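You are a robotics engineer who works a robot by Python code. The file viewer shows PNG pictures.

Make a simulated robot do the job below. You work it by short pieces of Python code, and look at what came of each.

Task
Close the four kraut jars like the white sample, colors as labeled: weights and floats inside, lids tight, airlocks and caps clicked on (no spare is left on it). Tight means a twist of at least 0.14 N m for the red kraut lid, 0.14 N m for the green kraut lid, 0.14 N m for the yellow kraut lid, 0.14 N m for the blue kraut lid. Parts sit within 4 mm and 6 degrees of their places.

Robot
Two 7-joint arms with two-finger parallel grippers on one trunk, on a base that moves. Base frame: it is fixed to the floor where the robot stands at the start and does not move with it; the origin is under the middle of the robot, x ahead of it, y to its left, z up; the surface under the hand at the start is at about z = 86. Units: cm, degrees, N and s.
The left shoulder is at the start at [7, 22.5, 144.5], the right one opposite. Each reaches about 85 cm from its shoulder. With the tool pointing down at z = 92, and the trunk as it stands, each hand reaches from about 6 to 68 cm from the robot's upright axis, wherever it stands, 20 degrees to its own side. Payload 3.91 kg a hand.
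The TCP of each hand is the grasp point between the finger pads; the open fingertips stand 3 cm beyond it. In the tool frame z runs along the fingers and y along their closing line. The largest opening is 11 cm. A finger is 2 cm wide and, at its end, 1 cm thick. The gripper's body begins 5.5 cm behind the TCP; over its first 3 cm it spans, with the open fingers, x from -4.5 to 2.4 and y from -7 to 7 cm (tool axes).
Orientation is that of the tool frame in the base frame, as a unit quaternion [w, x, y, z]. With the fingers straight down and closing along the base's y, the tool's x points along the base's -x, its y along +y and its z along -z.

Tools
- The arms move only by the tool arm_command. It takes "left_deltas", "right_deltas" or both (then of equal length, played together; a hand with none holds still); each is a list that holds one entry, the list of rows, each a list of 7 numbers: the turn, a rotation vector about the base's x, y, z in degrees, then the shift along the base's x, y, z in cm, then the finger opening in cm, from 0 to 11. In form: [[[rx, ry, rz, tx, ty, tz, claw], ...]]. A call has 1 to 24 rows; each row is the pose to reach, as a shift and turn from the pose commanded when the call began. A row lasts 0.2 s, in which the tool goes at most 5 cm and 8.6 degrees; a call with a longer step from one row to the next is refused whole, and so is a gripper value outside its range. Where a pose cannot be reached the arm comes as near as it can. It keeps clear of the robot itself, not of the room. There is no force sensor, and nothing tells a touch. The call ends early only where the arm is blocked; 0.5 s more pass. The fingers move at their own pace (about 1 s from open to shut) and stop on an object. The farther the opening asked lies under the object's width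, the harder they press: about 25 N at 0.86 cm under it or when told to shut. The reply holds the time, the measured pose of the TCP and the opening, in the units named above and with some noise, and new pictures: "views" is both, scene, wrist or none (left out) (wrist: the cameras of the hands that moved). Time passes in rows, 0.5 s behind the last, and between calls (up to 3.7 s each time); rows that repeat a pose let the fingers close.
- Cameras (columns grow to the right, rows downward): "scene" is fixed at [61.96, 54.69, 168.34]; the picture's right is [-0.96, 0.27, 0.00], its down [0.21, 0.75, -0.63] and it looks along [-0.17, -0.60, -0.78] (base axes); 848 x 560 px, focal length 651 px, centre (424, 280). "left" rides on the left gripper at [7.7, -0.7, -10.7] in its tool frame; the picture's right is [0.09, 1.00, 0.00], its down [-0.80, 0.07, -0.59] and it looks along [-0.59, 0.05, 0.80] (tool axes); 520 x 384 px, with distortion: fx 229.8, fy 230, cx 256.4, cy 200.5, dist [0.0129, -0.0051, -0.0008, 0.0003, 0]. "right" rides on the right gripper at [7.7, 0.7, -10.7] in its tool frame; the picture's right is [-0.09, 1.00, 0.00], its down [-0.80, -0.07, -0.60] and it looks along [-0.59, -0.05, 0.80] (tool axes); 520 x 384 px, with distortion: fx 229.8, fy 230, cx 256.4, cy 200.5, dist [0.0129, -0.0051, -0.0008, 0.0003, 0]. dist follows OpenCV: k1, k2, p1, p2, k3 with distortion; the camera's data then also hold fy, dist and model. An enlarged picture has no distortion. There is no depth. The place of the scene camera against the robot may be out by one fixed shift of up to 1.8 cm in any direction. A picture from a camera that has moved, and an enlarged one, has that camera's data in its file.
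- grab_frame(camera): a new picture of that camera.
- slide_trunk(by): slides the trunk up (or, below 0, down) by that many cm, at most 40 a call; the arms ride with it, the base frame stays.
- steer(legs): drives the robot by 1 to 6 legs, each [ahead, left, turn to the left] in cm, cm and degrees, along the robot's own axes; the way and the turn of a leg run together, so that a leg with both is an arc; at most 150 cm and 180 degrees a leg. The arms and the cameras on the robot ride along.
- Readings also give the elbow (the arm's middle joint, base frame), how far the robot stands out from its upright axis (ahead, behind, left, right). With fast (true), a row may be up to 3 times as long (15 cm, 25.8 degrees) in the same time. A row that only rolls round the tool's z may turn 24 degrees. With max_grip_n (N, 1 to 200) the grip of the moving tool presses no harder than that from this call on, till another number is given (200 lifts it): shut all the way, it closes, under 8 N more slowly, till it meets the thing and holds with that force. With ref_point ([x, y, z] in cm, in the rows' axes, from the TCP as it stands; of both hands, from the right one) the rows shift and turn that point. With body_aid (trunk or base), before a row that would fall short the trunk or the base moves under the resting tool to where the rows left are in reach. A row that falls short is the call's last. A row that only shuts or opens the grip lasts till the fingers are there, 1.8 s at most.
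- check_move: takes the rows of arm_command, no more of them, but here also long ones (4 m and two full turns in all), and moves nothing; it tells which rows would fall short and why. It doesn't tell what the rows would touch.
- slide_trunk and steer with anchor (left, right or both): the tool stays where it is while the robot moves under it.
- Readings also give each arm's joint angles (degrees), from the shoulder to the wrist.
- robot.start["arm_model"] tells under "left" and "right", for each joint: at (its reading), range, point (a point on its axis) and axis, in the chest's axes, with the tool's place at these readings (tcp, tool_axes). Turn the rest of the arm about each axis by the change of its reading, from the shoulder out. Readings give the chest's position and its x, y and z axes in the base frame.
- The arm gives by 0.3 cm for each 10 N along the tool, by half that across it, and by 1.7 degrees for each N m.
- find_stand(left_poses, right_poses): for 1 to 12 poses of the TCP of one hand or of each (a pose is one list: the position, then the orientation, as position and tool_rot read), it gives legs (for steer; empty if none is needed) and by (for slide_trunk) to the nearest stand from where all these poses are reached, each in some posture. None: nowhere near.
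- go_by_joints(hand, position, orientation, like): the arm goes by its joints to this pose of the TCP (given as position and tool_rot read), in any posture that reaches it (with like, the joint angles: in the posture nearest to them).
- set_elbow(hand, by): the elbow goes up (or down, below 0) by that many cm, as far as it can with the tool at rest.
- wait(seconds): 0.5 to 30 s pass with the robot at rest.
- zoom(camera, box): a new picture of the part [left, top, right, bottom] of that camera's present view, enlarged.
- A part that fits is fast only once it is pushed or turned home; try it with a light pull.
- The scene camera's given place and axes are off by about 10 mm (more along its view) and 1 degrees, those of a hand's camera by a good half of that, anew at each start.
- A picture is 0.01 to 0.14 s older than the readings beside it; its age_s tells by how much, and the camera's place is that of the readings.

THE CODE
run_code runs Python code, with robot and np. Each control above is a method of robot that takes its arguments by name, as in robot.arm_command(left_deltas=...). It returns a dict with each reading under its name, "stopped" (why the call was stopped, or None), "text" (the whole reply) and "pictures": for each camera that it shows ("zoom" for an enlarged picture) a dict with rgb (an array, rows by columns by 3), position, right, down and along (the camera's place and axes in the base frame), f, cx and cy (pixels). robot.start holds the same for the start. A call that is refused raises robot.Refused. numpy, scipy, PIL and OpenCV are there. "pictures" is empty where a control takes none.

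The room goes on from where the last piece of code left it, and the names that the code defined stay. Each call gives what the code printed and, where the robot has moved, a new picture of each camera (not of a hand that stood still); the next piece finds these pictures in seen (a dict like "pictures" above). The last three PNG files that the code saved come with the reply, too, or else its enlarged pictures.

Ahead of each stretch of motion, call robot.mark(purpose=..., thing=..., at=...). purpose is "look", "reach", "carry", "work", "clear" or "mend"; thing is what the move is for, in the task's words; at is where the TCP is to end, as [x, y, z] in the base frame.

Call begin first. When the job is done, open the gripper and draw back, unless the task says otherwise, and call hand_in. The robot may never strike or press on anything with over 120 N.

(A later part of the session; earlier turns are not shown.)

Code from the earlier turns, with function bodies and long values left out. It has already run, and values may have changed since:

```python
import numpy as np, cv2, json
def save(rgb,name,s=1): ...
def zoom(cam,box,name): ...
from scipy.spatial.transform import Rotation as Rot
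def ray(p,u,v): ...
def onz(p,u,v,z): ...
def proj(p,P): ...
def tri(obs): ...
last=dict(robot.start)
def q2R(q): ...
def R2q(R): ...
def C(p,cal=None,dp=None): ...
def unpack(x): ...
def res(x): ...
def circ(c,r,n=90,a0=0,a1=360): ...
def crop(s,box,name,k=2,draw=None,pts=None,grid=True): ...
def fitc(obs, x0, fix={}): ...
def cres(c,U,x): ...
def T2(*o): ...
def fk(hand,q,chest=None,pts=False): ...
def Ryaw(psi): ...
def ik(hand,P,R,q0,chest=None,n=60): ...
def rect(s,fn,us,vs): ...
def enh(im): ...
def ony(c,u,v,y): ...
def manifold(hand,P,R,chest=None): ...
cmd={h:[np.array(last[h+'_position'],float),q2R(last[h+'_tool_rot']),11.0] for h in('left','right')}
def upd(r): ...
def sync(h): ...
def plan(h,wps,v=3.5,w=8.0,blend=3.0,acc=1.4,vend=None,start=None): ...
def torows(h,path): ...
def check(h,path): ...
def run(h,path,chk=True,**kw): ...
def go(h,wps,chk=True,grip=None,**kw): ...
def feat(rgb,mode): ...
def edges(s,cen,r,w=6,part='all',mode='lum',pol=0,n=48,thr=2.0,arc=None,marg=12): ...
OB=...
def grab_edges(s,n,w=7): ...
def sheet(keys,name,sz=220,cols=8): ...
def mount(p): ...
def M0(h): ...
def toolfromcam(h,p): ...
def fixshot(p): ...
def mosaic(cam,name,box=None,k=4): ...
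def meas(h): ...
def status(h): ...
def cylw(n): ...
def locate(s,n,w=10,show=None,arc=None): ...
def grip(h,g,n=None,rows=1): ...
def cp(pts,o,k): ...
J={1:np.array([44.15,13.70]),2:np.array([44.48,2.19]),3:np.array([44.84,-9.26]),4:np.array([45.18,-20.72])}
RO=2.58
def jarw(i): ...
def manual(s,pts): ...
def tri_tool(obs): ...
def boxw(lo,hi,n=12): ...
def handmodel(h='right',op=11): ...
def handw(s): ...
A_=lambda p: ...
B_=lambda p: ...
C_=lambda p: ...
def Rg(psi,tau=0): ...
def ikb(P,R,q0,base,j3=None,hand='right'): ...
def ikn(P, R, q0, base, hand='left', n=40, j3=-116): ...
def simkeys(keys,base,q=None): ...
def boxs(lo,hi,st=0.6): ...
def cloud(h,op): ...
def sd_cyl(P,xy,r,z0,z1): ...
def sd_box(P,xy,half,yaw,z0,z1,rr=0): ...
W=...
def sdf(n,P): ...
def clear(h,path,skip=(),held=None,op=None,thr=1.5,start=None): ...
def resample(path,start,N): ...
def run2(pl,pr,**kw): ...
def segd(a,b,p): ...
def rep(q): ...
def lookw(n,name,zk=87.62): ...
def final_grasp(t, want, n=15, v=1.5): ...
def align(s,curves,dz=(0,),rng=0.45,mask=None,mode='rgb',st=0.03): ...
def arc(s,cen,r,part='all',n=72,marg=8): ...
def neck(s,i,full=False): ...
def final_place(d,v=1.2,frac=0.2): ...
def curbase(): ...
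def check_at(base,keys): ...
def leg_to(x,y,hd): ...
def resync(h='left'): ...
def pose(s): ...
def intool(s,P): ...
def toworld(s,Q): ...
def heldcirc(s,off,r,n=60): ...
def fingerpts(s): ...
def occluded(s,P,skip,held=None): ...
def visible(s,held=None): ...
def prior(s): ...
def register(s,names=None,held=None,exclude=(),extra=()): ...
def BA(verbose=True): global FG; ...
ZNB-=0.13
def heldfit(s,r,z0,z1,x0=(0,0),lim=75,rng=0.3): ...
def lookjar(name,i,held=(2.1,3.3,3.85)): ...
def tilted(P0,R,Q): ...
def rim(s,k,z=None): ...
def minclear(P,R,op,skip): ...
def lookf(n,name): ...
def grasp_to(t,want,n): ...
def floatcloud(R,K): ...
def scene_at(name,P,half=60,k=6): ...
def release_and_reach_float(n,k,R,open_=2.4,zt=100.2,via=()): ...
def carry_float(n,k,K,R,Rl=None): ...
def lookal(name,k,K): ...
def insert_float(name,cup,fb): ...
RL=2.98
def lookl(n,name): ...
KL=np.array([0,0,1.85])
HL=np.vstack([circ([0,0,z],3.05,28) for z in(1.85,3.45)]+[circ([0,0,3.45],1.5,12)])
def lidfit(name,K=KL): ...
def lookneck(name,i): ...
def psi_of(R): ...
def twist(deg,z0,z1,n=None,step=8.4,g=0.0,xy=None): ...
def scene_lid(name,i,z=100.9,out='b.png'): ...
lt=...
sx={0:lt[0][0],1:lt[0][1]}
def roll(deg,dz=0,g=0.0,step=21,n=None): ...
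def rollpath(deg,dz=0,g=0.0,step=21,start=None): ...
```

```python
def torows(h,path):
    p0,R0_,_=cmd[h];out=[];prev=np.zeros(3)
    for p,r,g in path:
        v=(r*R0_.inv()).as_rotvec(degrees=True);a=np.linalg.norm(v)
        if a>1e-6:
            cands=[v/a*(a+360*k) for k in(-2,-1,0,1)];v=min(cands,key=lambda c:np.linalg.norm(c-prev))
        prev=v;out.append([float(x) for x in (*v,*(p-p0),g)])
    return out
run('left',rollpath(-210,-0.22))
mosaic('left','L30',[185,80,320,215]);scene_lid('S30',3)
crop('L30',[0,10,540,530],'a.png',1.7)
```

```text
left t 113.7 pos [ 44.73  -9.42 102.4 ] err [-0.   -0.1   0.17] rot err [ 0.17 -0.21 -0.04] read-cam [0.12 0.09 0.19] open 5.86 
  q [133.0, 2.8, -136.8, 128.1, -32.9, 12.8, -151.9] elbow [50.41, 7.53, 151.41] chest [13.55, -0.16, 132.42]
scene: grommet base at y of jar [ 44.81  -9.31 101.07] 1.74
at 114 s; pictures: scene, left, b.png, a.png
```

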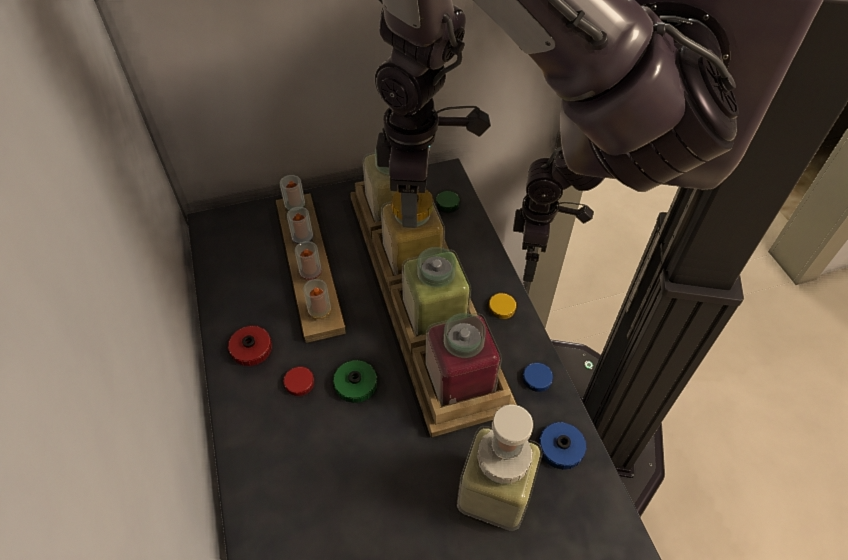

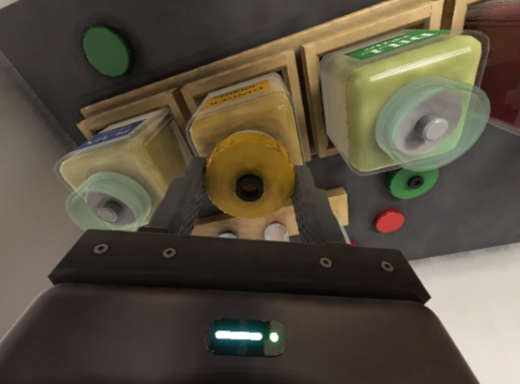

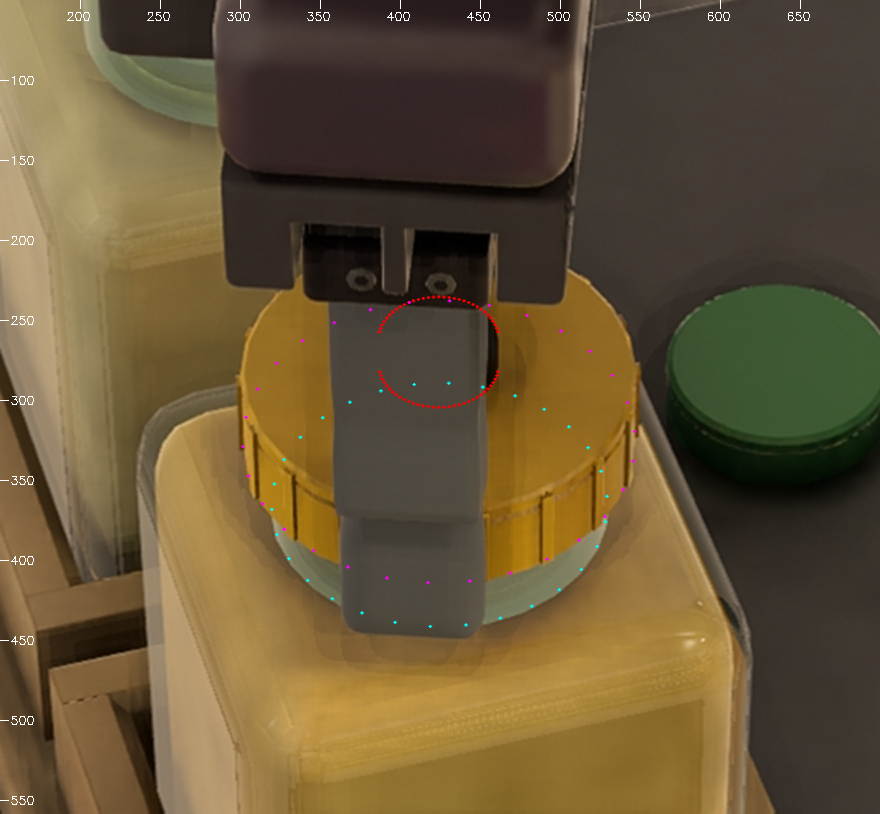

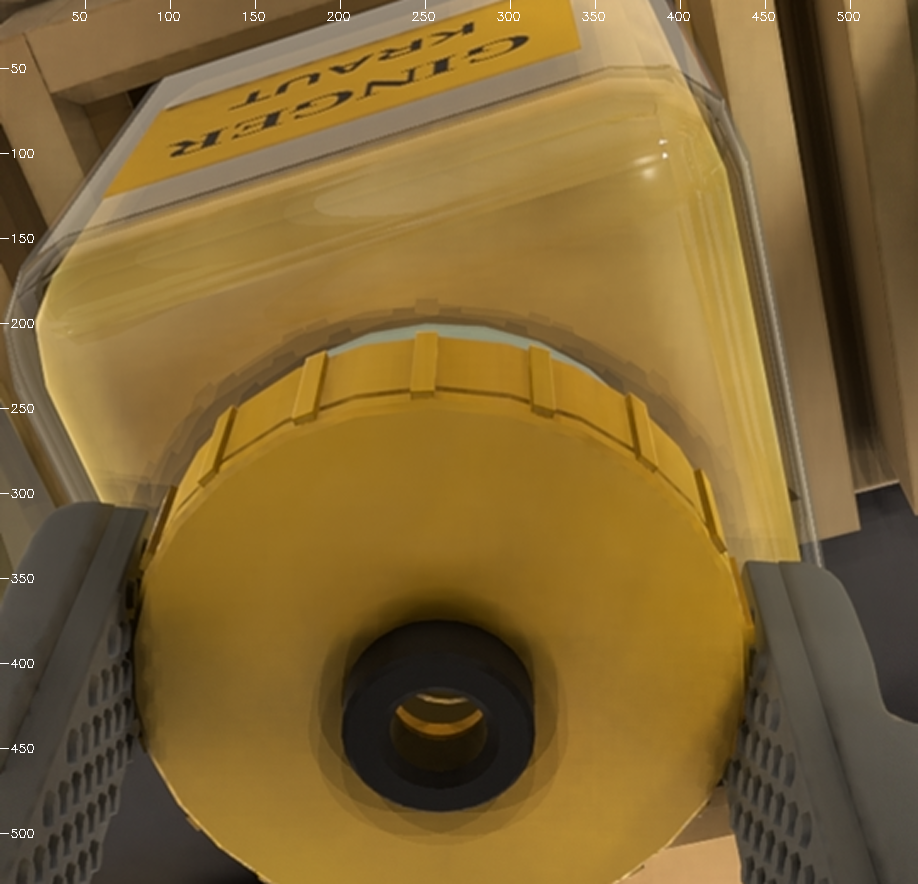

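```python
def restroke(back,fwd,dz,n=14):
    p,R,_=cmd['left']
    path=[(p.copy(),R,7.3)]+rollpath(back,0,7.3,step=23)
    path+=[(path[-1][0],path[-1][1],0.0)]
    run('left',path,max_grip_n=n)
    assert 5.6<last['left_opening']<6.2
    if fwd: run('left',rollpath(-fwd,dz))
restroke(290,0,0)
mosaic('left','L31',[185,80,320,215])
run('left',rollpath(-250,-0.25))
mosaic('left','L32',[185,80,320,215]);scene_lid('S32',3)
save(np.hstack([crop('L31',[0,10,540,530],None,1.5),crop('L32',[0,10,540,530],None,1.5)]),'a.png')
```

```text
left t 118.6 pos [ 44.78  -9.29 102.35] err [0.04 0.02 0.12] rot err [ 0.2  -0.15 -0.15] read-cam [-0.05  0.02  0.02] open 5.86 
  q [105.4, 20.8, -112.2, 125.1, -68.6, 2.4, 126.9] elbow [58.31, 13.4, 139.37] chest [13.46, -0.31, 132.54]
left t 121.8 pos [ 44.84  -9.36 102.14] err [ 0.11 -0.05  0.16] rot err [0.03 0.05 0.24] read-cam [-0.1   0.05  0.  ] open 5.84 
  q [128.4, 7.1, -133.4, 127.7, -39.4, 11.1, -114.2] elbow [52.5, 8.78, 149.62] chest [13.47, -0.3, 132.28]
scene: grommet base at y of jar [ 44.82  -9.31 100.8 ] 4.99
at 122 s; pictures: scene, left, b.png, a.png
```

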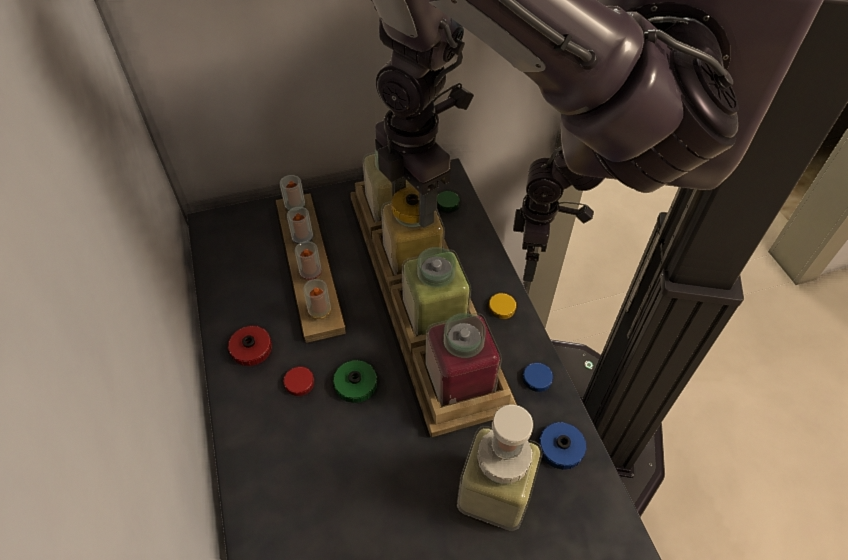

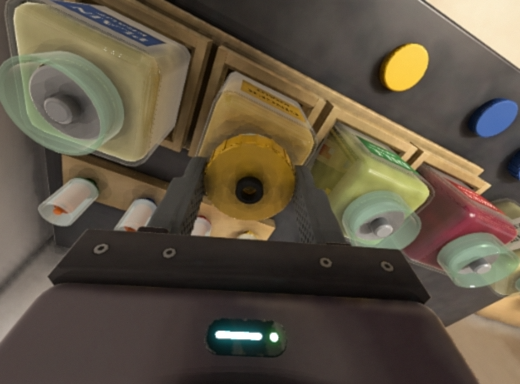

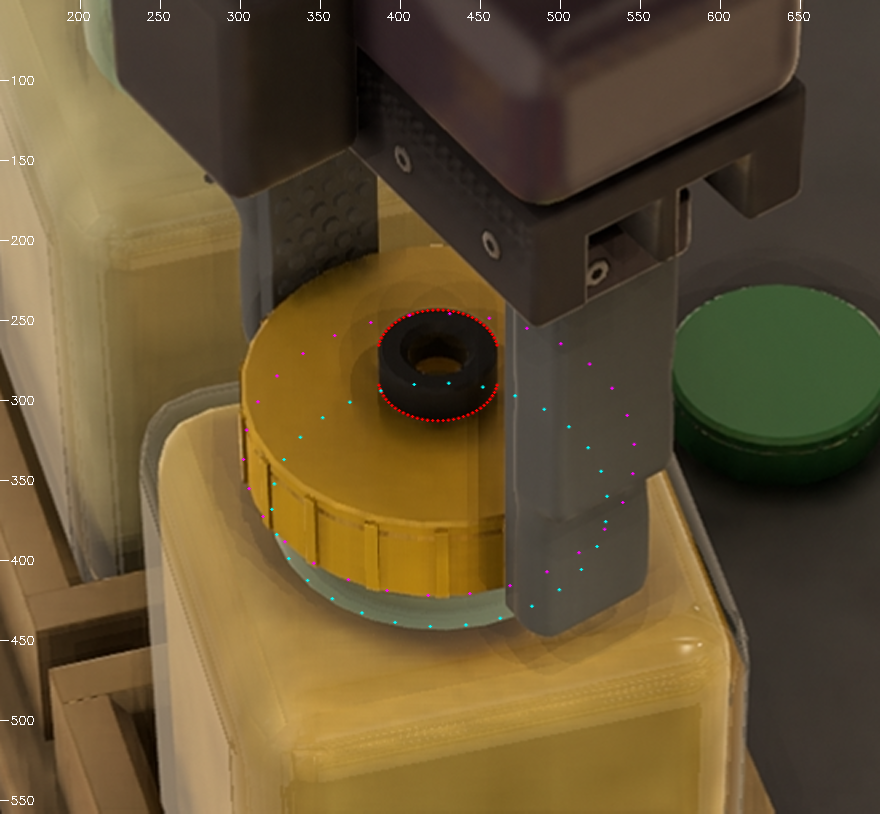

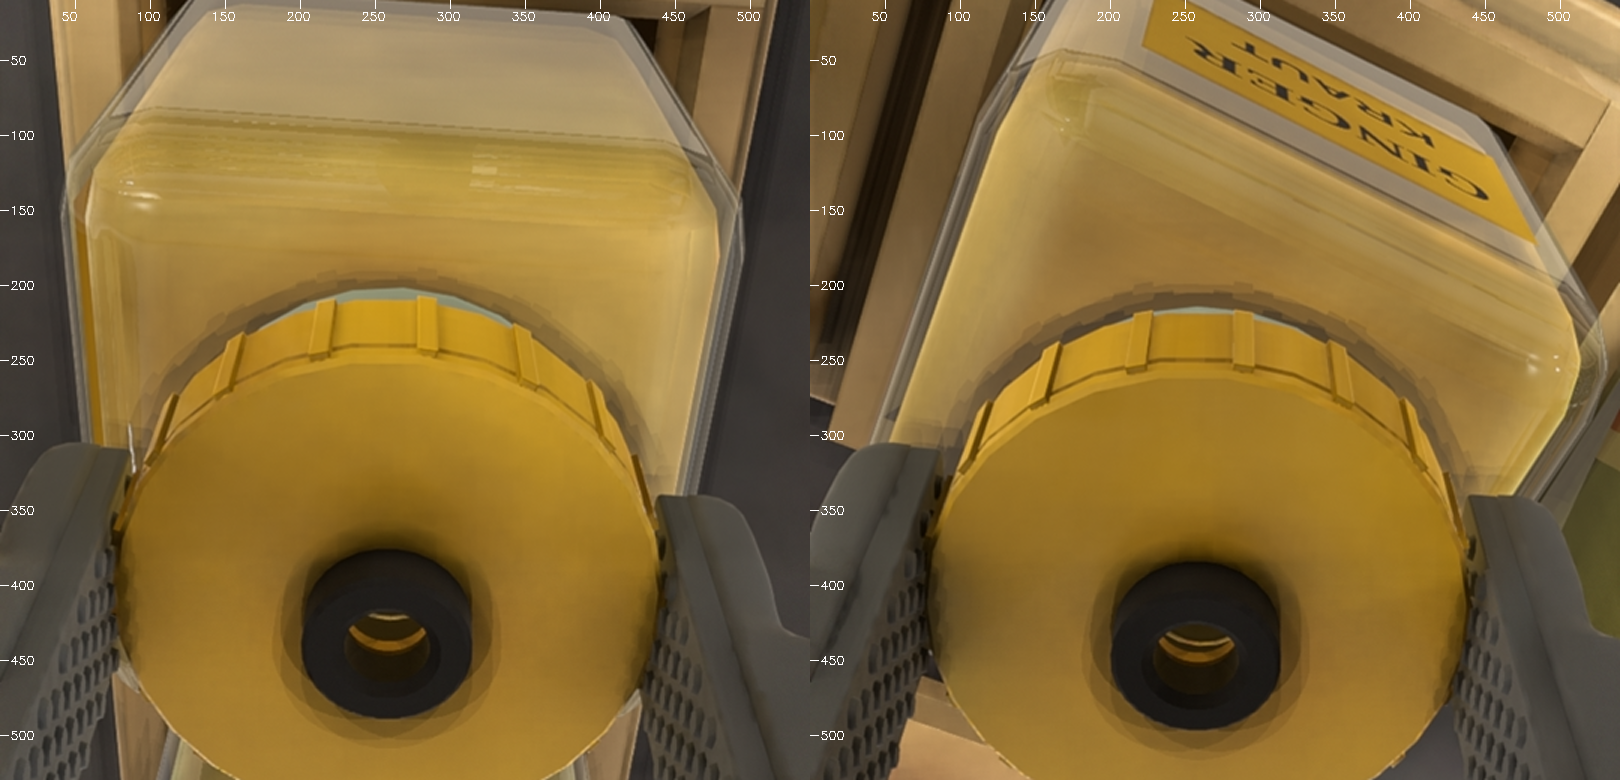

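```python
twist(-25,cmd['left'][0][2],cmd['left'][0][2]-0.02,step=6.5)
mosaic('left','L33',[185,80,320,215]);scene_lid('S33',3,out=None)
save(np.hstack([crop('L32',[0,10,540,530],None,1.5),crop('L33',[0,10,540,530],None,1.5)]),'a.png')
save(np.hstack([crop('S32',[200,150,700,560],None,1.7),crop('S33',[200,150,700,560],None,1.7)]),'b.png')
```

```text
left t 123.2 pos [ 44.79  -9.44 102.08] err [ 0.06 -0.13  0.12] rot err [ 0.06 -0.01  0.15] read-cam [-0.02  0.15  0.05] open 5.82 
  q [130.4, 5.0, -135.2, 127.8, -36.1, 11.8, -138.2] elbow [51.26, 7.93, 150.34] chest [13.46, -0.27, 132.29]
scene: grommet base at y of jar [ 44.82  -9.31 100.77] 1.95
at 123 s; pictures: scene, left, a.png, b.png
```

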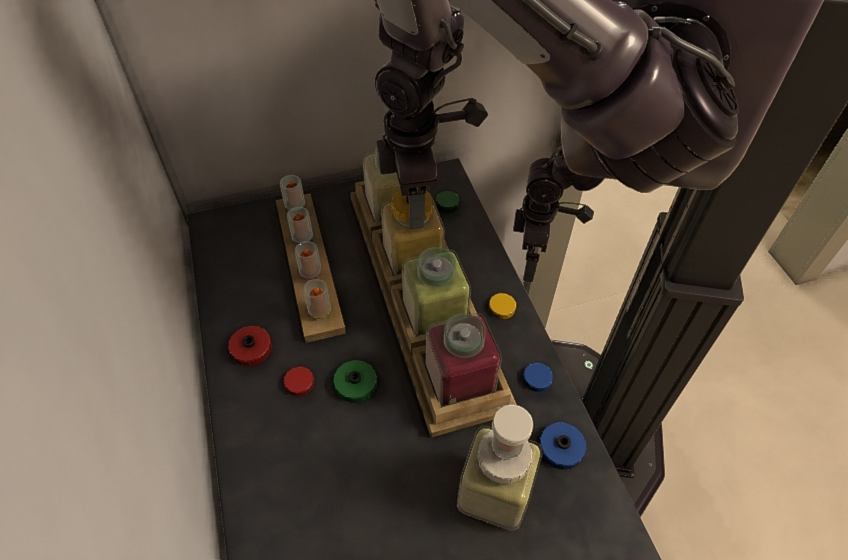

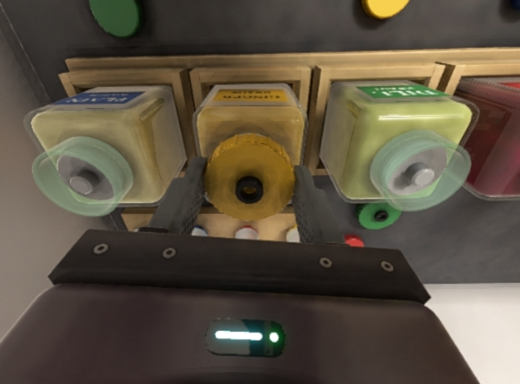

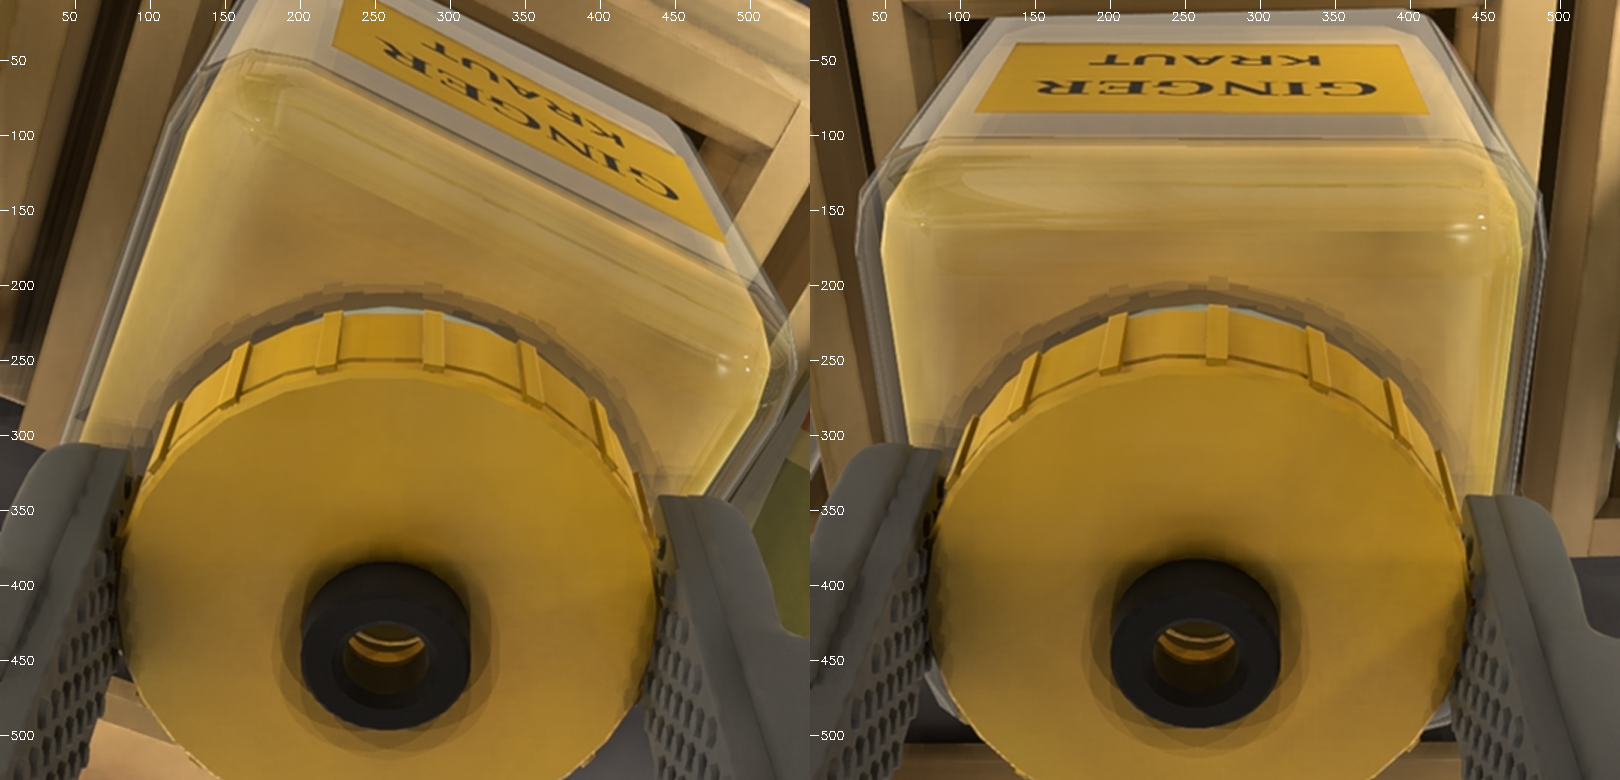

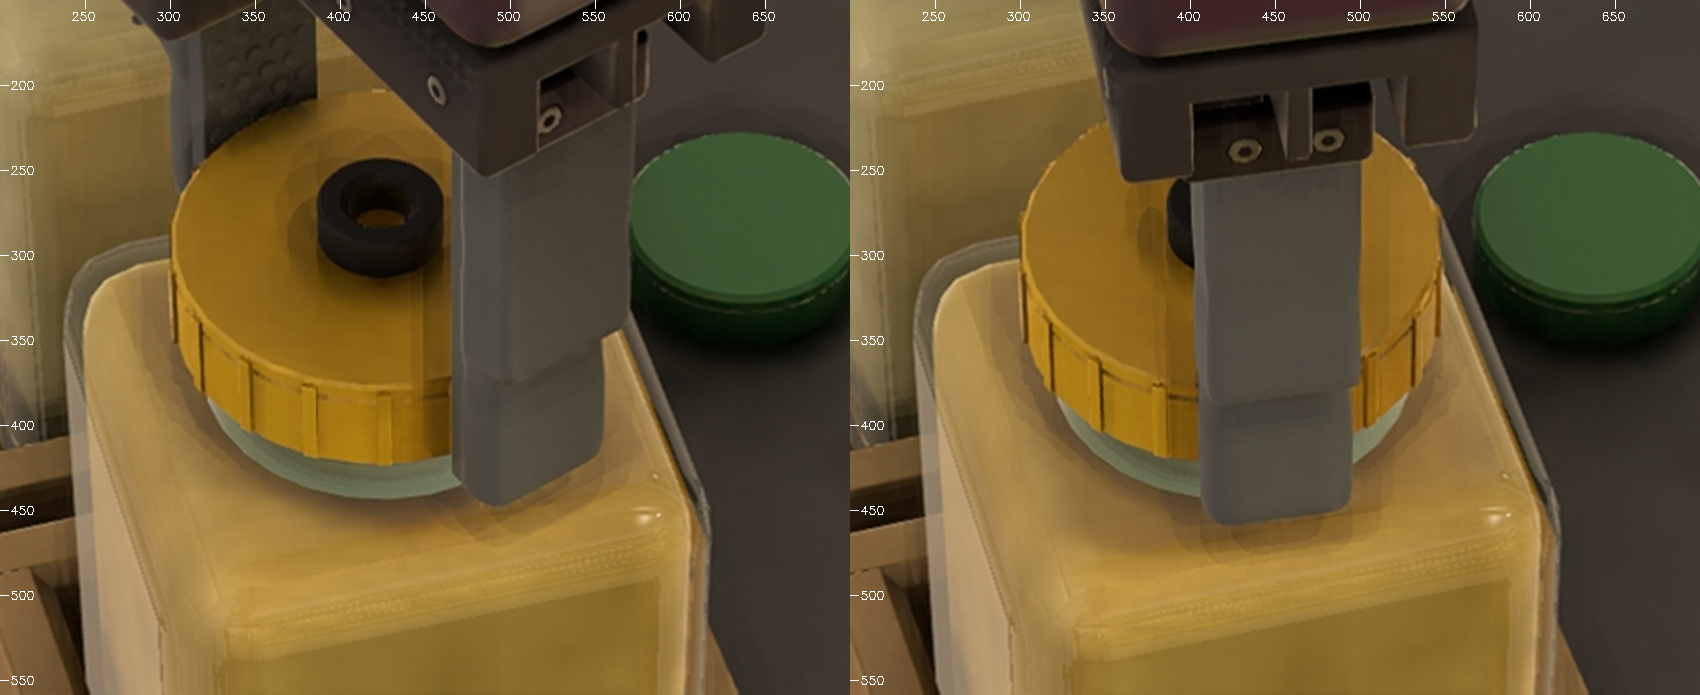

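```python
def check_at(base,keys):
    cb=curbase();B=Rot.from_euler('z',cb[2]-base[2],degrees=True);path=[]
    for n,P,psi,tau in keys:
        path.append((B.apply(np.array(P)-[base[0],base[1],base[3]])+[cb[0],cb[1],cb[3]],B*Rg(psi,tau),3.0))
    t=robot.check_move(left_deltas=[torows('left',path)])['text'];return t
y0=-150
K1=[('a',[50,-5,107],-270,0),('a',[60,0,102],y0,0),('rl',[71.8,-.4,89.3],y0,0),('up',[70,2,98],y0,0),('J1',[44.16,13.7,106.7],y0,0),('J1',[44.16,13.7,102.2],y0,0),('up',[44.16,13.7,107],y0,0),('up',[58.2,9.4,102],y0,0),('gl',[58.2,9.4,89.3],y0,0),('J2',[44.5,2.2,106.7],y0,0),('up',[34,4,106],y0,0),('v',[32,16,97],y0,0),('v',[33.8,26,94],y0,0),('bl',[33.8,26,89.3],y0,0),('v',[33.8,26,93],y0,0),('v',[32.5,8,96],y0,0),('v',[34,-12,106],y0,0),('J4',[45.2,-20.8,106.5],y0,0),('J4',[45.2,-20.8,102.2],y0,0)]
K2=[('a',[50,-5,107],-270,0),('a',[60,-10,104],y0,0),('ag',[61.1,-24.7,101],-60,8),('ag',[61.1,-24.7,95],-60,8),('J2',[44.3,2.6,114],-60,8),('J2',[44.3,2.6,109],-60,8),('ab',[61.1,-17.5,95],-60,0),('J4',[45.2,-20.8,114],-60,0),('ar',[61,-10,95],-60,0),('J1',[44.16,13.7,114],-60,0),('J1',[44.16,13.7,109],-60,0),('rc',[65.85,7.2,89.3],-60,0),('J1',[44.16,13.7,113],-60,0),('v',[34,0,113],-70,0),('bc',[33,15.5,89.3],-70,0),('v',[33,0,98],-70,0),('v',[35,-14,112],-70,0),('J4',[45.2,-20.8,113],-70,0)]
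for b in[(9.2,-0.5,-15,-8),(8,-0.5,-15,-10),(7,-0.5,-12,-12.5)]: print(b,check_at(b,K1),'\n   ',check_at(b,K2))
simkeys(K1[1:],(8,-0.5,-15,-10),np.array([100,20,-115,90,-60,0,0.]))
```

```text
(9.2, -0.5, -15, -8) left hand would fall short: row 11, 12, 13, 14, 15, 16 (row 11: joint 4, 5 at its end (1 is at the shoulder); short by 0.5 cm and 0.0 degrees; another posture of the arm reaches the last pose; with body_aid the robot looks for a place from which the rows are in reach) 
    left hand would fall short: row 14, 15, 16 (row 14: joint 4, 5 at its end (1 is at the shoulder); short by 16.0 cm and 10.0 degrees; another posture of the arm reaches the last pose; with body_aid the robot looks for a place from which the rows are in reach)
(8, -0.5, -15, -10) left hand would fall short: row 11, 12, 13, 14, 15, 16 (row 11: joint 4, 5 at its end (1 is at the shoulder); short by 0.9 cm and 0.0 degrees; another posture of the arm reaches the last pose; with body_aid the robot looks for a place from which the rows are in reach) 
    left hand would fall short: row 14, 15, 16 (row 14: joint 4, 5 at its end (1 is at the shoulder); short by 12.9 cm and 8.0 degrees; another posture of the arm reaches the last pose; with body_aid the robot looks for a place from which the rows are in reach)
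(7, -0.5, -12, -12.5) left hand would fall short: row 12, 13, 14, 15, 16 (row 12: joint 4, 5 at its end (1 is at the shoulder); short by 14.5 cm and 0.0 degrees; another posture of the arm reaches the last pose; with body_aid the robot looks for a place from which the rows are in reach) 
    left hand would fall short: row 3, 4, 15 (row 3: the arm would meet the robot's body; short by 0.6 cm and 4.0 degrees; another posture of the arm reaches the last pose; with body_aid the robot looks for a place from which the rows are in reach)
base (8, -0.5, -15, -10)
  a      [  99   29 -115   92  -69    8   17] 0.0 elbow [ 49.9  25.1 138.1]
  rl     [  82    6 -131   39  -55   25   -1] 0.0 elbow [ 49.5  13.4 129.1]
  up     [  95   20 -124   63  -62   18    2] 0.0 elbow [ 50.6  20.2 136.1]
  J1     [ 119   63 -126  139  -74    1   27] 0.0 elbow [ 40.5  41.  140.9]
  J1     [ 110   62 -127  136  -70   -7   24] 0.0 elbow [ 41.7  40.3 138.7]
  up     [ 120   63 -126  140  -74    2   27] 0.0 elbow [ 40.4  41.  141.1]
  up     [ 107   45 -125  105  -65    6   13] 0.0 elbow [ 46.8  33.  140.1]
  gl     [  89   39 -127   92  -53   -2    8] 0.0 elbow [ 48.6  30.  133.1]
  J2     [ 109   37 -113  129  -72    5   44] 0.0 elbow [ 48.   29.2 142. ]
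  up     [ 93  34 -99 144 -84  -3  64] 0.62 elbow [ 49.5  27.4 135.6]
  v      [ 32  70 -69 144 -84 -36  23] 1.16 elbow [ 34.4  44.3 125. ]
  v      [ 36 100 -86 140 -47 -29 -16] 0.0 elbow [ 26.5  48.7 137.4]
  bl     [ 38  93 -95 133 -40 -32 -21] 0.0 elbow [ 28.4  48.4 134.2]
  v      [ 45  99 -96 139 -47 -30 -18] 0.0 elbow [ 26.4  48.8 136.2]
  v      [  78   43 -115  140  -74  -30   50] 0.0 elbow [ 47.4  31.8 129.1]
  v      [ 101    3 -103  118  -74    5   70] 0.0 elbow [ 49.   11.2 140.1]
  J4     [ 104   -7 -109   86  -70   16   48] 0.0 elbow [ 47.    6.8 141.4]
  J4     [ 100   -8 -113   84  -67   13   47] 0.0 elbow [ 47.1   6.  139.1]
at 123 s; pictures: scene
```

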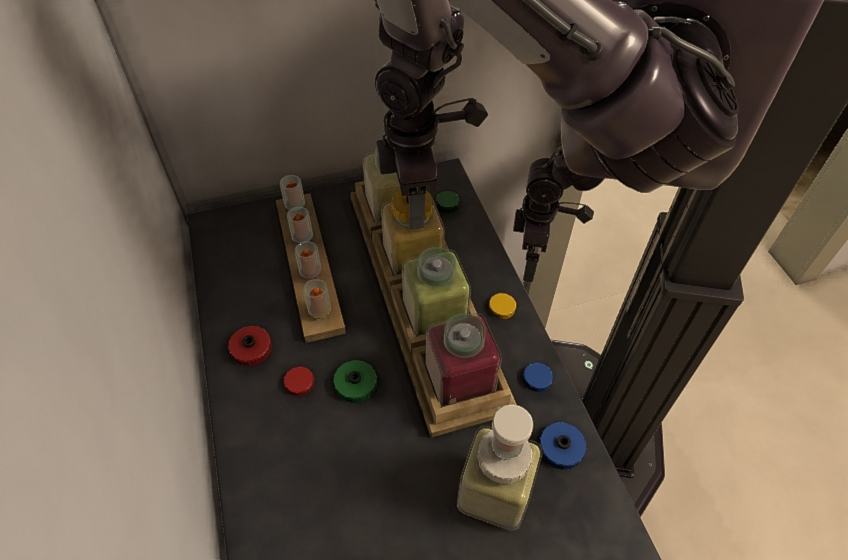

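```python
KC=[('a',[46,0,107],-270,0),('a',[55,6,104],y0,0),('gl',[58.2,9.4,89.3],-40,0),('J2',[44.5,2.2,106.7],-30,0),('J2',[44.5,2.2,102.2],-160,0),('up',[44.5,2.2,107],-160,0),('v',[34,20,106],-90,0),('bl',[33.8,26,89.3],-30,0),('v',[33,24,100],-30,0),('v',[36,5,106.7],-40,0),('J4',[45.2,-20.8,106.5],-40,0),('J4',[45.2,-20.8,102.2],-40,0),('J4',[45.2,-20.8,102.2],-200,0)]
KD=[('a',[46,0,113],-270,0),('a',[44,10,113],y0,0),('v',[33,15.5,111],-40,0),('bc',[33,15.5,89.3],-30,0),('v',[34,8,112],-40,0),('J4',[45.2,-20.8,114],-50,0),('J4',[45.2,-20.8,109.5],-50,0),('v',[35.3,-21.4,112],-40,0),('gc',[35.3,-21.4,89.3],-40,0),('v',[35.3,-15,112],-40,0),('J2',[44.5,2.2,114],-40,0),('v',[33.7,2.4,112],-40,0),('yc',[33.7,2.4,89.3],-40,0),('v',[34,0,112],-40,0),('J3',[44.8,-9.3,114],-40,0)]
for b in[(4,-0.5,-5,-8),(2,-0.5,-8,-8),(3,-0.5,-5,-6)]: print(b,check_at(b,KC),'\n   ',check_at(b,KD))
for b in[(7,-0.5,-20,-8),(7,-0.5,-20,-7)]: print(b,check_at(b,K1[:7]),'\n   ',check_at(b,K2[:13]))
simkeys(KC[1:],(3,-0.5,-6,-7.5),np.array([100,20,-115,90,-60,0,0.]))
```

```text
(4, -0.5, -5, -8) left hand would fall short: row 12, 13 (row 12: the arm would meet the robot's body; short by 3.2 cm and 0.0 degrees; another posture of the arm reaches the last pose; with body_aid the robot looks for a place from which the rows are in reach) 
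    left hand would fall short: row 3, 9 (row 3: joint 4, 5 at its end (1 is at the shoulder); short by 1.5 cm and 12.0 degrees; another posture of the arm reaches the last pose; with body_aid the robot looks for a place from which the rows are in reach)
(2, -0.5, -8, -8) every row is in reach 
    left hand would fall short: row 3, 9 (row 3: joint 4, 5 at its end (1 is at the shoulder); short by 0.8 cm and 5.0 degrees; another posture of the arm reaches the last pose; with body_aid the robot looks for a place from which the rows are in reach)
(3, -0.5, -5, -6) left hand would fall short: row 11, 12, 13 (row 11: the arm would meet the robot's body; short by 0.7 cm and 0.0 degrees; the last pose is in reach with the trunk moved by -5.0 cm; with body_aid the robot looks for a place from which the rows are in reach) 
    left hand would fall short: row 6, 9, 10 (row 6: the arm would meet the robot's body; short by 0.8 cm and 0.0 degrees; another posture of the arm reaches the last pose; with body_aid the robot looks for a place from which the rows are in reach)
(7, -0.5, -20, -8) every row is in reach 
    every row is in reach
(7, -0.5, -20, -7) every row is in reach 
    every row is in reach
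base (3, -0.5, -6, -7.5)
  a      [  99   25 -116   88  -68    9    9] 0.0 elbow [ 41.1  29.1 140.5]
  gl     [  72   22 -104   62  -65   -5   96] 0.0 elbow [ 40.2  27.8 128.1]
  J2     [  99   26 -108  109  -74    3  148] 0.0 elbow [ 40.9  29.5 140.9]
  J2     [ 108   17 -129  108  -54    7   24] 0.0 elbow [ 40.9  25.5 145.1]
  up     [ 113   20 -124  112  -59   12   24] 0.0 elbow [ 39.9  26.9 147.5]
  v      [ 117   65 -132  142  -70   -7   77] 0.0 elbow [ 28.   46.2 142.1]
  bl     [  85   69 -135  119  -45  -24  107] 0.0 elbow [ 27.2  47.1 134.5]
  v      [  96   77 -125  136  -68  -19  120] 0.0 elbow [ 23.5  49.  136.8]
  v      [ 100   31 -109  128  -74   -1  152] 0.0 elbow [ 40.   32.1 141.3]
  J4     [  99  -20 -112   63  -71   19  141] 0.0 elbow [ 38.1   6.2 140.8]
  J4     [  94  -22 -116   60  -67   17  140] 0.0 elbow [ 38.    5.5 138.3]
  J4     [  98  -23 -121   62  -62   22  -15] 0.0 elbow [ 37.6   5.1 139.8]
at 123 s; pictures: scene
```

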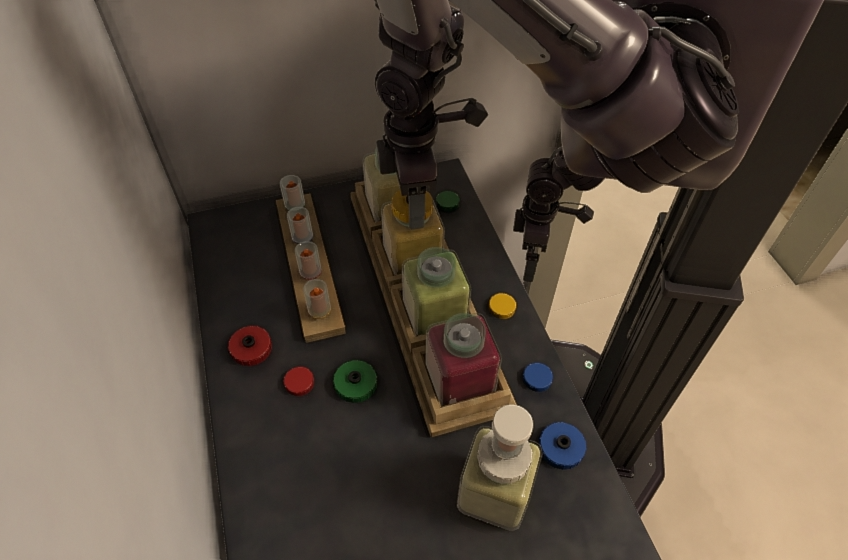

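```python
KD[2]=('v',[35,8,110],-40,0)
for b in[(0,-0.5,-13,-8),(-1.5,-0.5,-16,-8),(-1,-0.5,-19,-8)]: print(b,check_at(b,KC),'\n   ',check_at(b,KD))
simkeys(KC[1:],(-0.5,-0.5,-14,-8),np.array([100,20,-115,90,-60,0,0.]))
```

```text
(0, -0.5, -13, -8) every row is in reach 
    every row is in reach
(-1.5, -0.5, -16, -8) every row is in reach 
    every row is in reach
(-1, -0.5, -19, -8) every row is in reach 
    every row is in reach
base (-0.5, -0.5, -14, -8)
  a      [ 100   35 -117   88  -69    9    7] 0.0 elbow [ 40.2  28.6 140.2]
  gl     [  73   31 -104   63  -64   -2   96] 0.0 elbow [ 39.7  27.  128.6]
  J2     [ 101   36 -110  110  -74    4  147] 0.0 elbow [ 39.8  29.4 140.8]
  J2     [ 109   29 -129  109  -57    6   20] 0.0 elbow [ 40.1  26.  144. ]
  up     [ 113   32 -125  112  -62   10   21] 0.0 elbow [ 39.1  27.5 146. ]
  v      [ 127   78 -140  141  -76   -6   72] 0.0 elbow [ 25.3  46.2 139.7]
  bl     [  92   78 -142  119  -44  -21  106] 0.0 elbow [ 26.1  45.9 135.2]
  v      [ 101   90 -127  135  -71  -18  116] 0.0 elbow [ 20.8  48.2 135.7]
  v      [ 103   42 -112  129  -74   -1  149] 0.0 elbow [ 38.6  32.3 141.1]
  J4     [ 100   -9 -113   67  -71   18  141] 0.0 elbow [ 38.3   6.2 140.8]
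  J4     [  95  -10 -116   64  -68   16  140] 0.0 elbow [ 38.3   5.6 138.3]
  J4     [ 114  -22 -146   74  -29   36    9] 0.0 elbow [ 33.7   1.5 146.1]
at 123 s; pictures: scene
```

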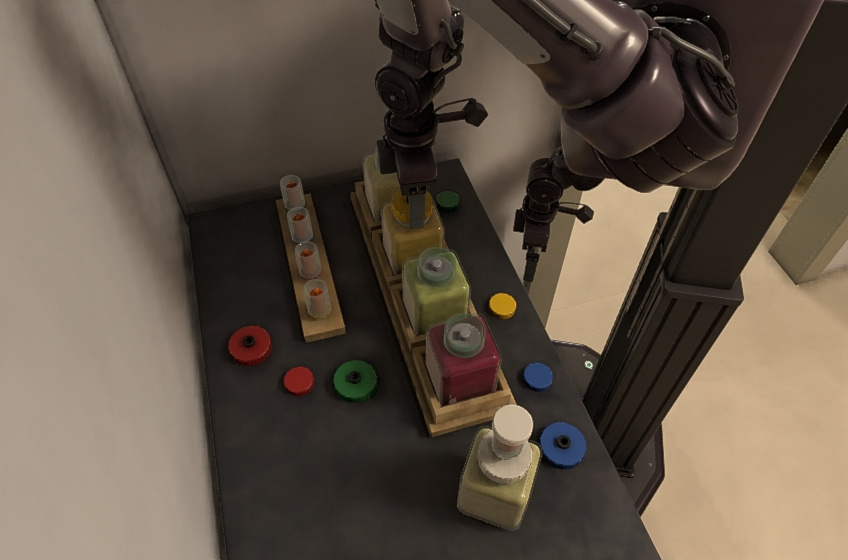

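```python
W['neck3']=('c',J[3],3.05,98,100.8);W['grom3']=('c',J[3],0.9,100,101.35)
p,R,_=cmd['left'];robot.mark(purpose='clear',thing='yellow kraut lid',at=[float(p[0]),float(p[1]),107])
R2=Rot.from_euler('z',30,degrees=True)*R
path=[(p.copy(),R,8.0)]+plan('left',[(p+[0,0,5],R2,8.0)],start=[p,R,8.0],v=2.5)
run('left',path)
scene_lid('S34',3,out='b.png')
robot.mark(purpose='reach',thing='green kraut lid',at=[58.2,9.39,89.3])
r=robot.steer(legs=[leg_to(-1,-0.3,-15.5)],anchor='left');upd(r);print(r['stopped'],last['robot x, y, heading'],last['left_position'],last['left_joint angles'])
assert not r['stopped']
r=robot.slide_trunk(by=4.5,anchor='left');upd(r);print(r['text']);resync();status('left')
```

```text
left t 125.3 pos [ 44.72  -9.48 107.11] err [-0.02 -0.17  0.15] rot err [ 0.05  0.17 -0.19] read-cam [0.01 0.18 0.05] open 8.0 
  q [134.9, 11.5, -128.7, 130.1, -42.4, 18.4, -109.2] elbow [51.12, 11.78, 152.45] chest [13.53, -0.39, 132.46]
scene: grommet base at y of jar [ 44.82  -9.31 100.8 ] 5.42
None [-1.08, 0.08, -15.4] [44.64, -9.4, 107.19] [129.3, 3.0, -137.8, 100.7, -39.8, 31.5, -134.7]
clock: 130.2
left_position: [44.68, -9.39, 107.14]
left_tool_rot: [0.0, -0.216, 0.976, 0.003]
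left_opening: 8.0
left_joint angles: [123.8, 1.2, -140.0, 98.9, -37.8, 27.0, -134.5]
left_elbow: [36.27, 12.38, 151.59]
right_position: [5.12, -22.53, 70.16]
right_tool_rot: [-0.002, 0.135, 0.991, 0.001]
right_opening: 11.01
right_joint angles: [-46.7, -0.2, -4.8, 94.9, 5.6, -48.3, -1.1]
right_elbow: [-20.08, -17.72, 114.61]
trunk travel left (down, up): [-86.3, 7.7]
robot x, y, heading: [-1.06, 0.08, -15.4]
stands out: [52.2, 26.5, 29.2, 28.1]
chest position: [-0.95, -0.08, 136.64]
chest axes: [[0.9635, -0.2678, -0.0011], [0.2678, 0.9635, 0.0002], [0.001, -0.0005, 1.0]]
left t 130.2 pos [ 44.7   -9.36 106.96] err [ 0.01  0.02 -0.09] rot err [0. 0. 0.] read-cam [-0.02 -0.03  0.18] open 8.0 
  q [123.8, 1.2, -140.0, 98.9, -37.8, 27.0, -134.5] elbow [36.27, 12.38, 151.59] chest [-0.95, -0.08, 136.64]
at 130 s; pictures: scene, right, left, b.png
```

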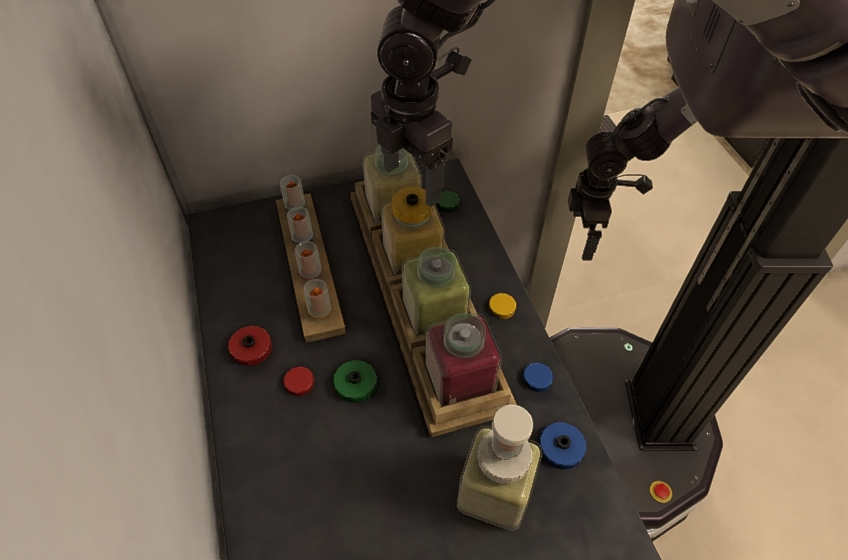

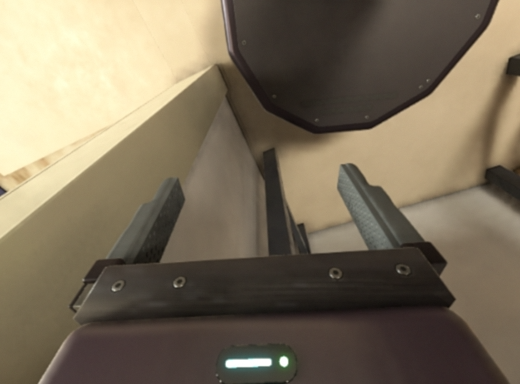

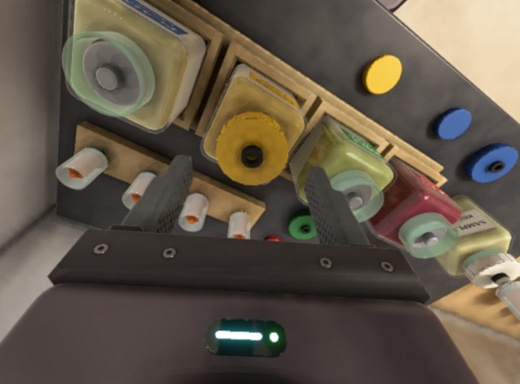

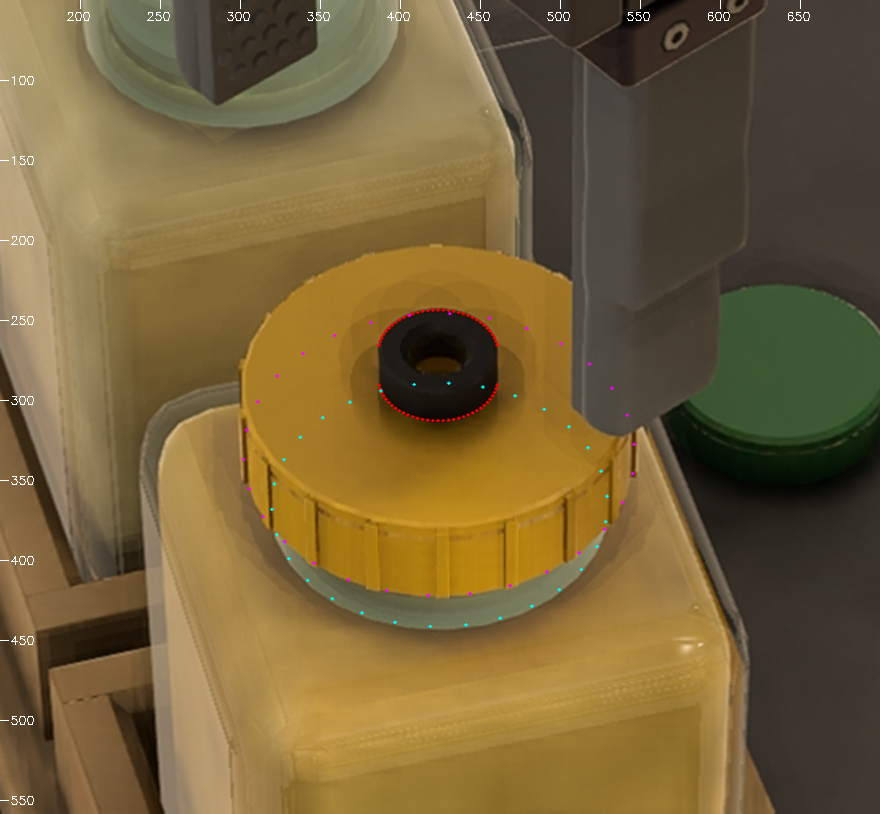

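```python
cmd['left'][2]=8.0
def Ryaws(a0,a1,fr): return [Rg(a0+(a1-a0)*f) for f in fr]
T=np.r_[OB['gl'][1:3],89.15];Ra,Rb,Rc=Ryaws(-335,-60,[0.38,0.76,1])
path=plan('left',[([50,-2,106.5],Ra,8),([56,6.5,104],Rb,8),(T+[0,0,8.5],Rc,8),(T+[0,0,2.5],Rc,8)],v=3.0,w=19,blend=5)
clear('left',path,thr=3);clear('left',[(T,Rc,8)],thr=2.5,start=path[-1])
run('left',path,fast=True)
t=lookl('gl','L35')
```

```text
clearance 18 rows {'gl': (1.36, 'tip', 17), 'table': (2.65, 'tip', 17), 'neck3': (2.68, 'tip', 5), 'rack': (2.9, 'fing', 17)}
clearance 1 rows {'table': (0.15, 'tip', 0), 'gl': (0.86, 'tip', 0)}
left t 135.0 pos [58.23  9.29 91.6 ] err [ 0.03 -0.1  -0.05] rot err [-0.06 -0.04 -0.2 ] read-cam [-0.01 -0.01  0.09] open 8.0 
  q [78.5, 33.8, -109.1, 67.0, -62.8, 0.8, 80.3] elbow [40.2, 27.5, 131.2] chest [-0.88, -0.01, 137.02]
register L35 dp [ 0.03  0.02 -0.03  0.    0.03  0.01] prior [ 0.03  0.02 -0.03 -0.   -0.01  0.05] tcp [58.23  9.32 91.61] {'gl': 0.3}
gl [58.19  9.39] n 40 med 0.28
lid top in tool [0.08 0.01 4.14] outline says [-0.1   0.08  0.  ] 3.2
at 135 s; pictures: scene, left, a.png
```

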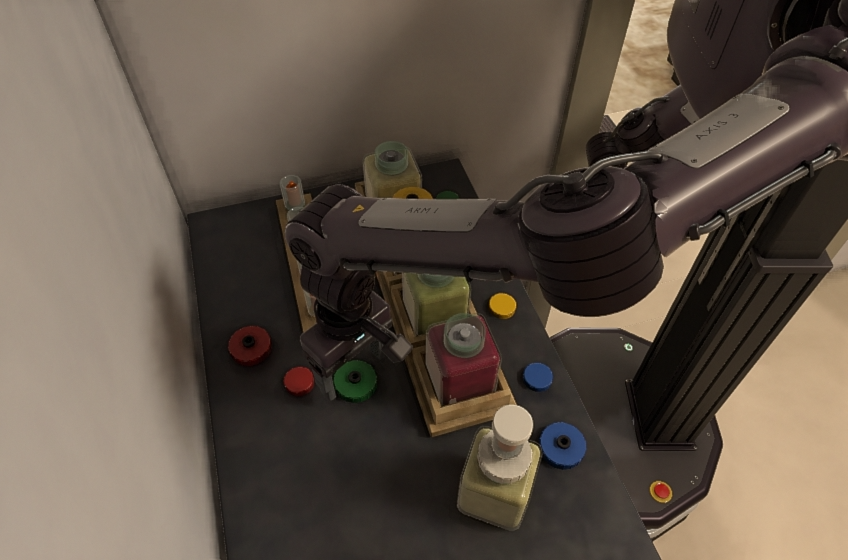

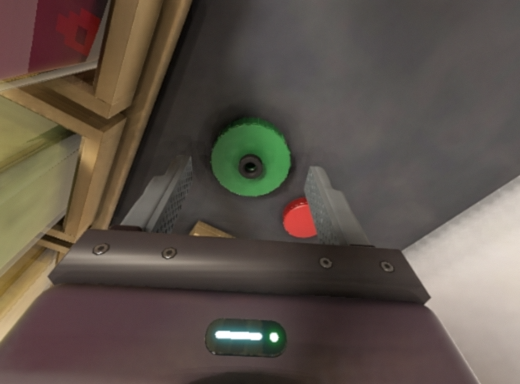

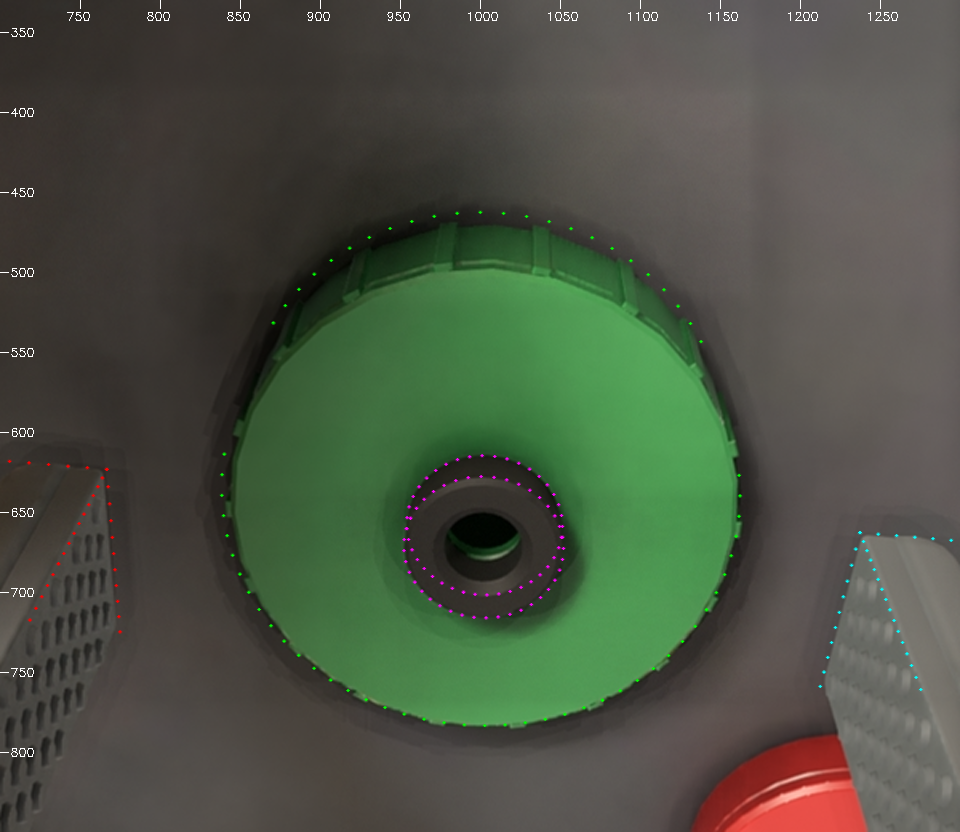

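```python
grasp_to(t,KL,14);assert 5.6<last['left_opening']<6.3
W.pop('gl');p=cmd['left'][0];R=Rg(-14)
robot.mark(purpose='carry',thing='green kraut lid onto the green jar',at=[*map(float,J[2]),103.2])
path=plan('left',[([p[0]-1,p[1]-0.5,103],Rg(-42),0),([50,5,106.8],Rg(-22),0),([*J[2],106.6],R,0),([*J[2],105.2],R,0)],v=3.5,blend=2.5);clear('left',path,held=HL,op=6,thr=2)
run('left',path)
nk,kw=lookneck('L36',2)
scene_at('S36',[*J[2],101]);crop('S36',[150,50,700,560],'b.png',1.3,jarw(2)+[circ(kw+[0,0,-1.59],RL)])
```

```text
left t 137.3 pos [58.03  9.42 89.5 ] err [-0.14 -0.05  0.14] rot err [ 0.04  0.33 -0.2 ] read-cam [ 0.06 -0.01  0.03] open 5.87 
  q [75.9, 32.1, -109.4, 63.4, -60.8, 1.0, 78.9] elbow [40.23, 26.97, 129.86] chest [-0.89, -0.01, 137.03]
clearance 11 rows {'table': (0.53, 'held', 0), 'neck2': (1.3, 'held', 10)}
left t 140.1 pos [ 44.52   2.11 105.35] err [ 0.03 -0.1   0.15] rot err [ 0.12  0.31 -0.07] read-cam [0.02 0.13 0.  ] open 5.87 
  q [99.8, 37.2, -111.5, 108.9, -72.9, 2.6, 162.1] elbow [40.01, 28.97, 140.3] chest [-0.92, -0.18, 136.71]
register L36 dp [-0.11 -0.01 -0.04  0.01  0.09  0.13] prior [-0.05 -0.04 -0.03  0.01  0.06  0.  ] tcp [ 44.53   2.2  105.47] {'gc': 0.8}
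neck [44.49  2.21] moved [-0.01  0.05  0.  ] 4.03 lid top [ 44.47   2.2  103.62] in tool [ 0.05 -0.02  1.85]
at 140 s; pictures: scene, left, a.png, b.png
```

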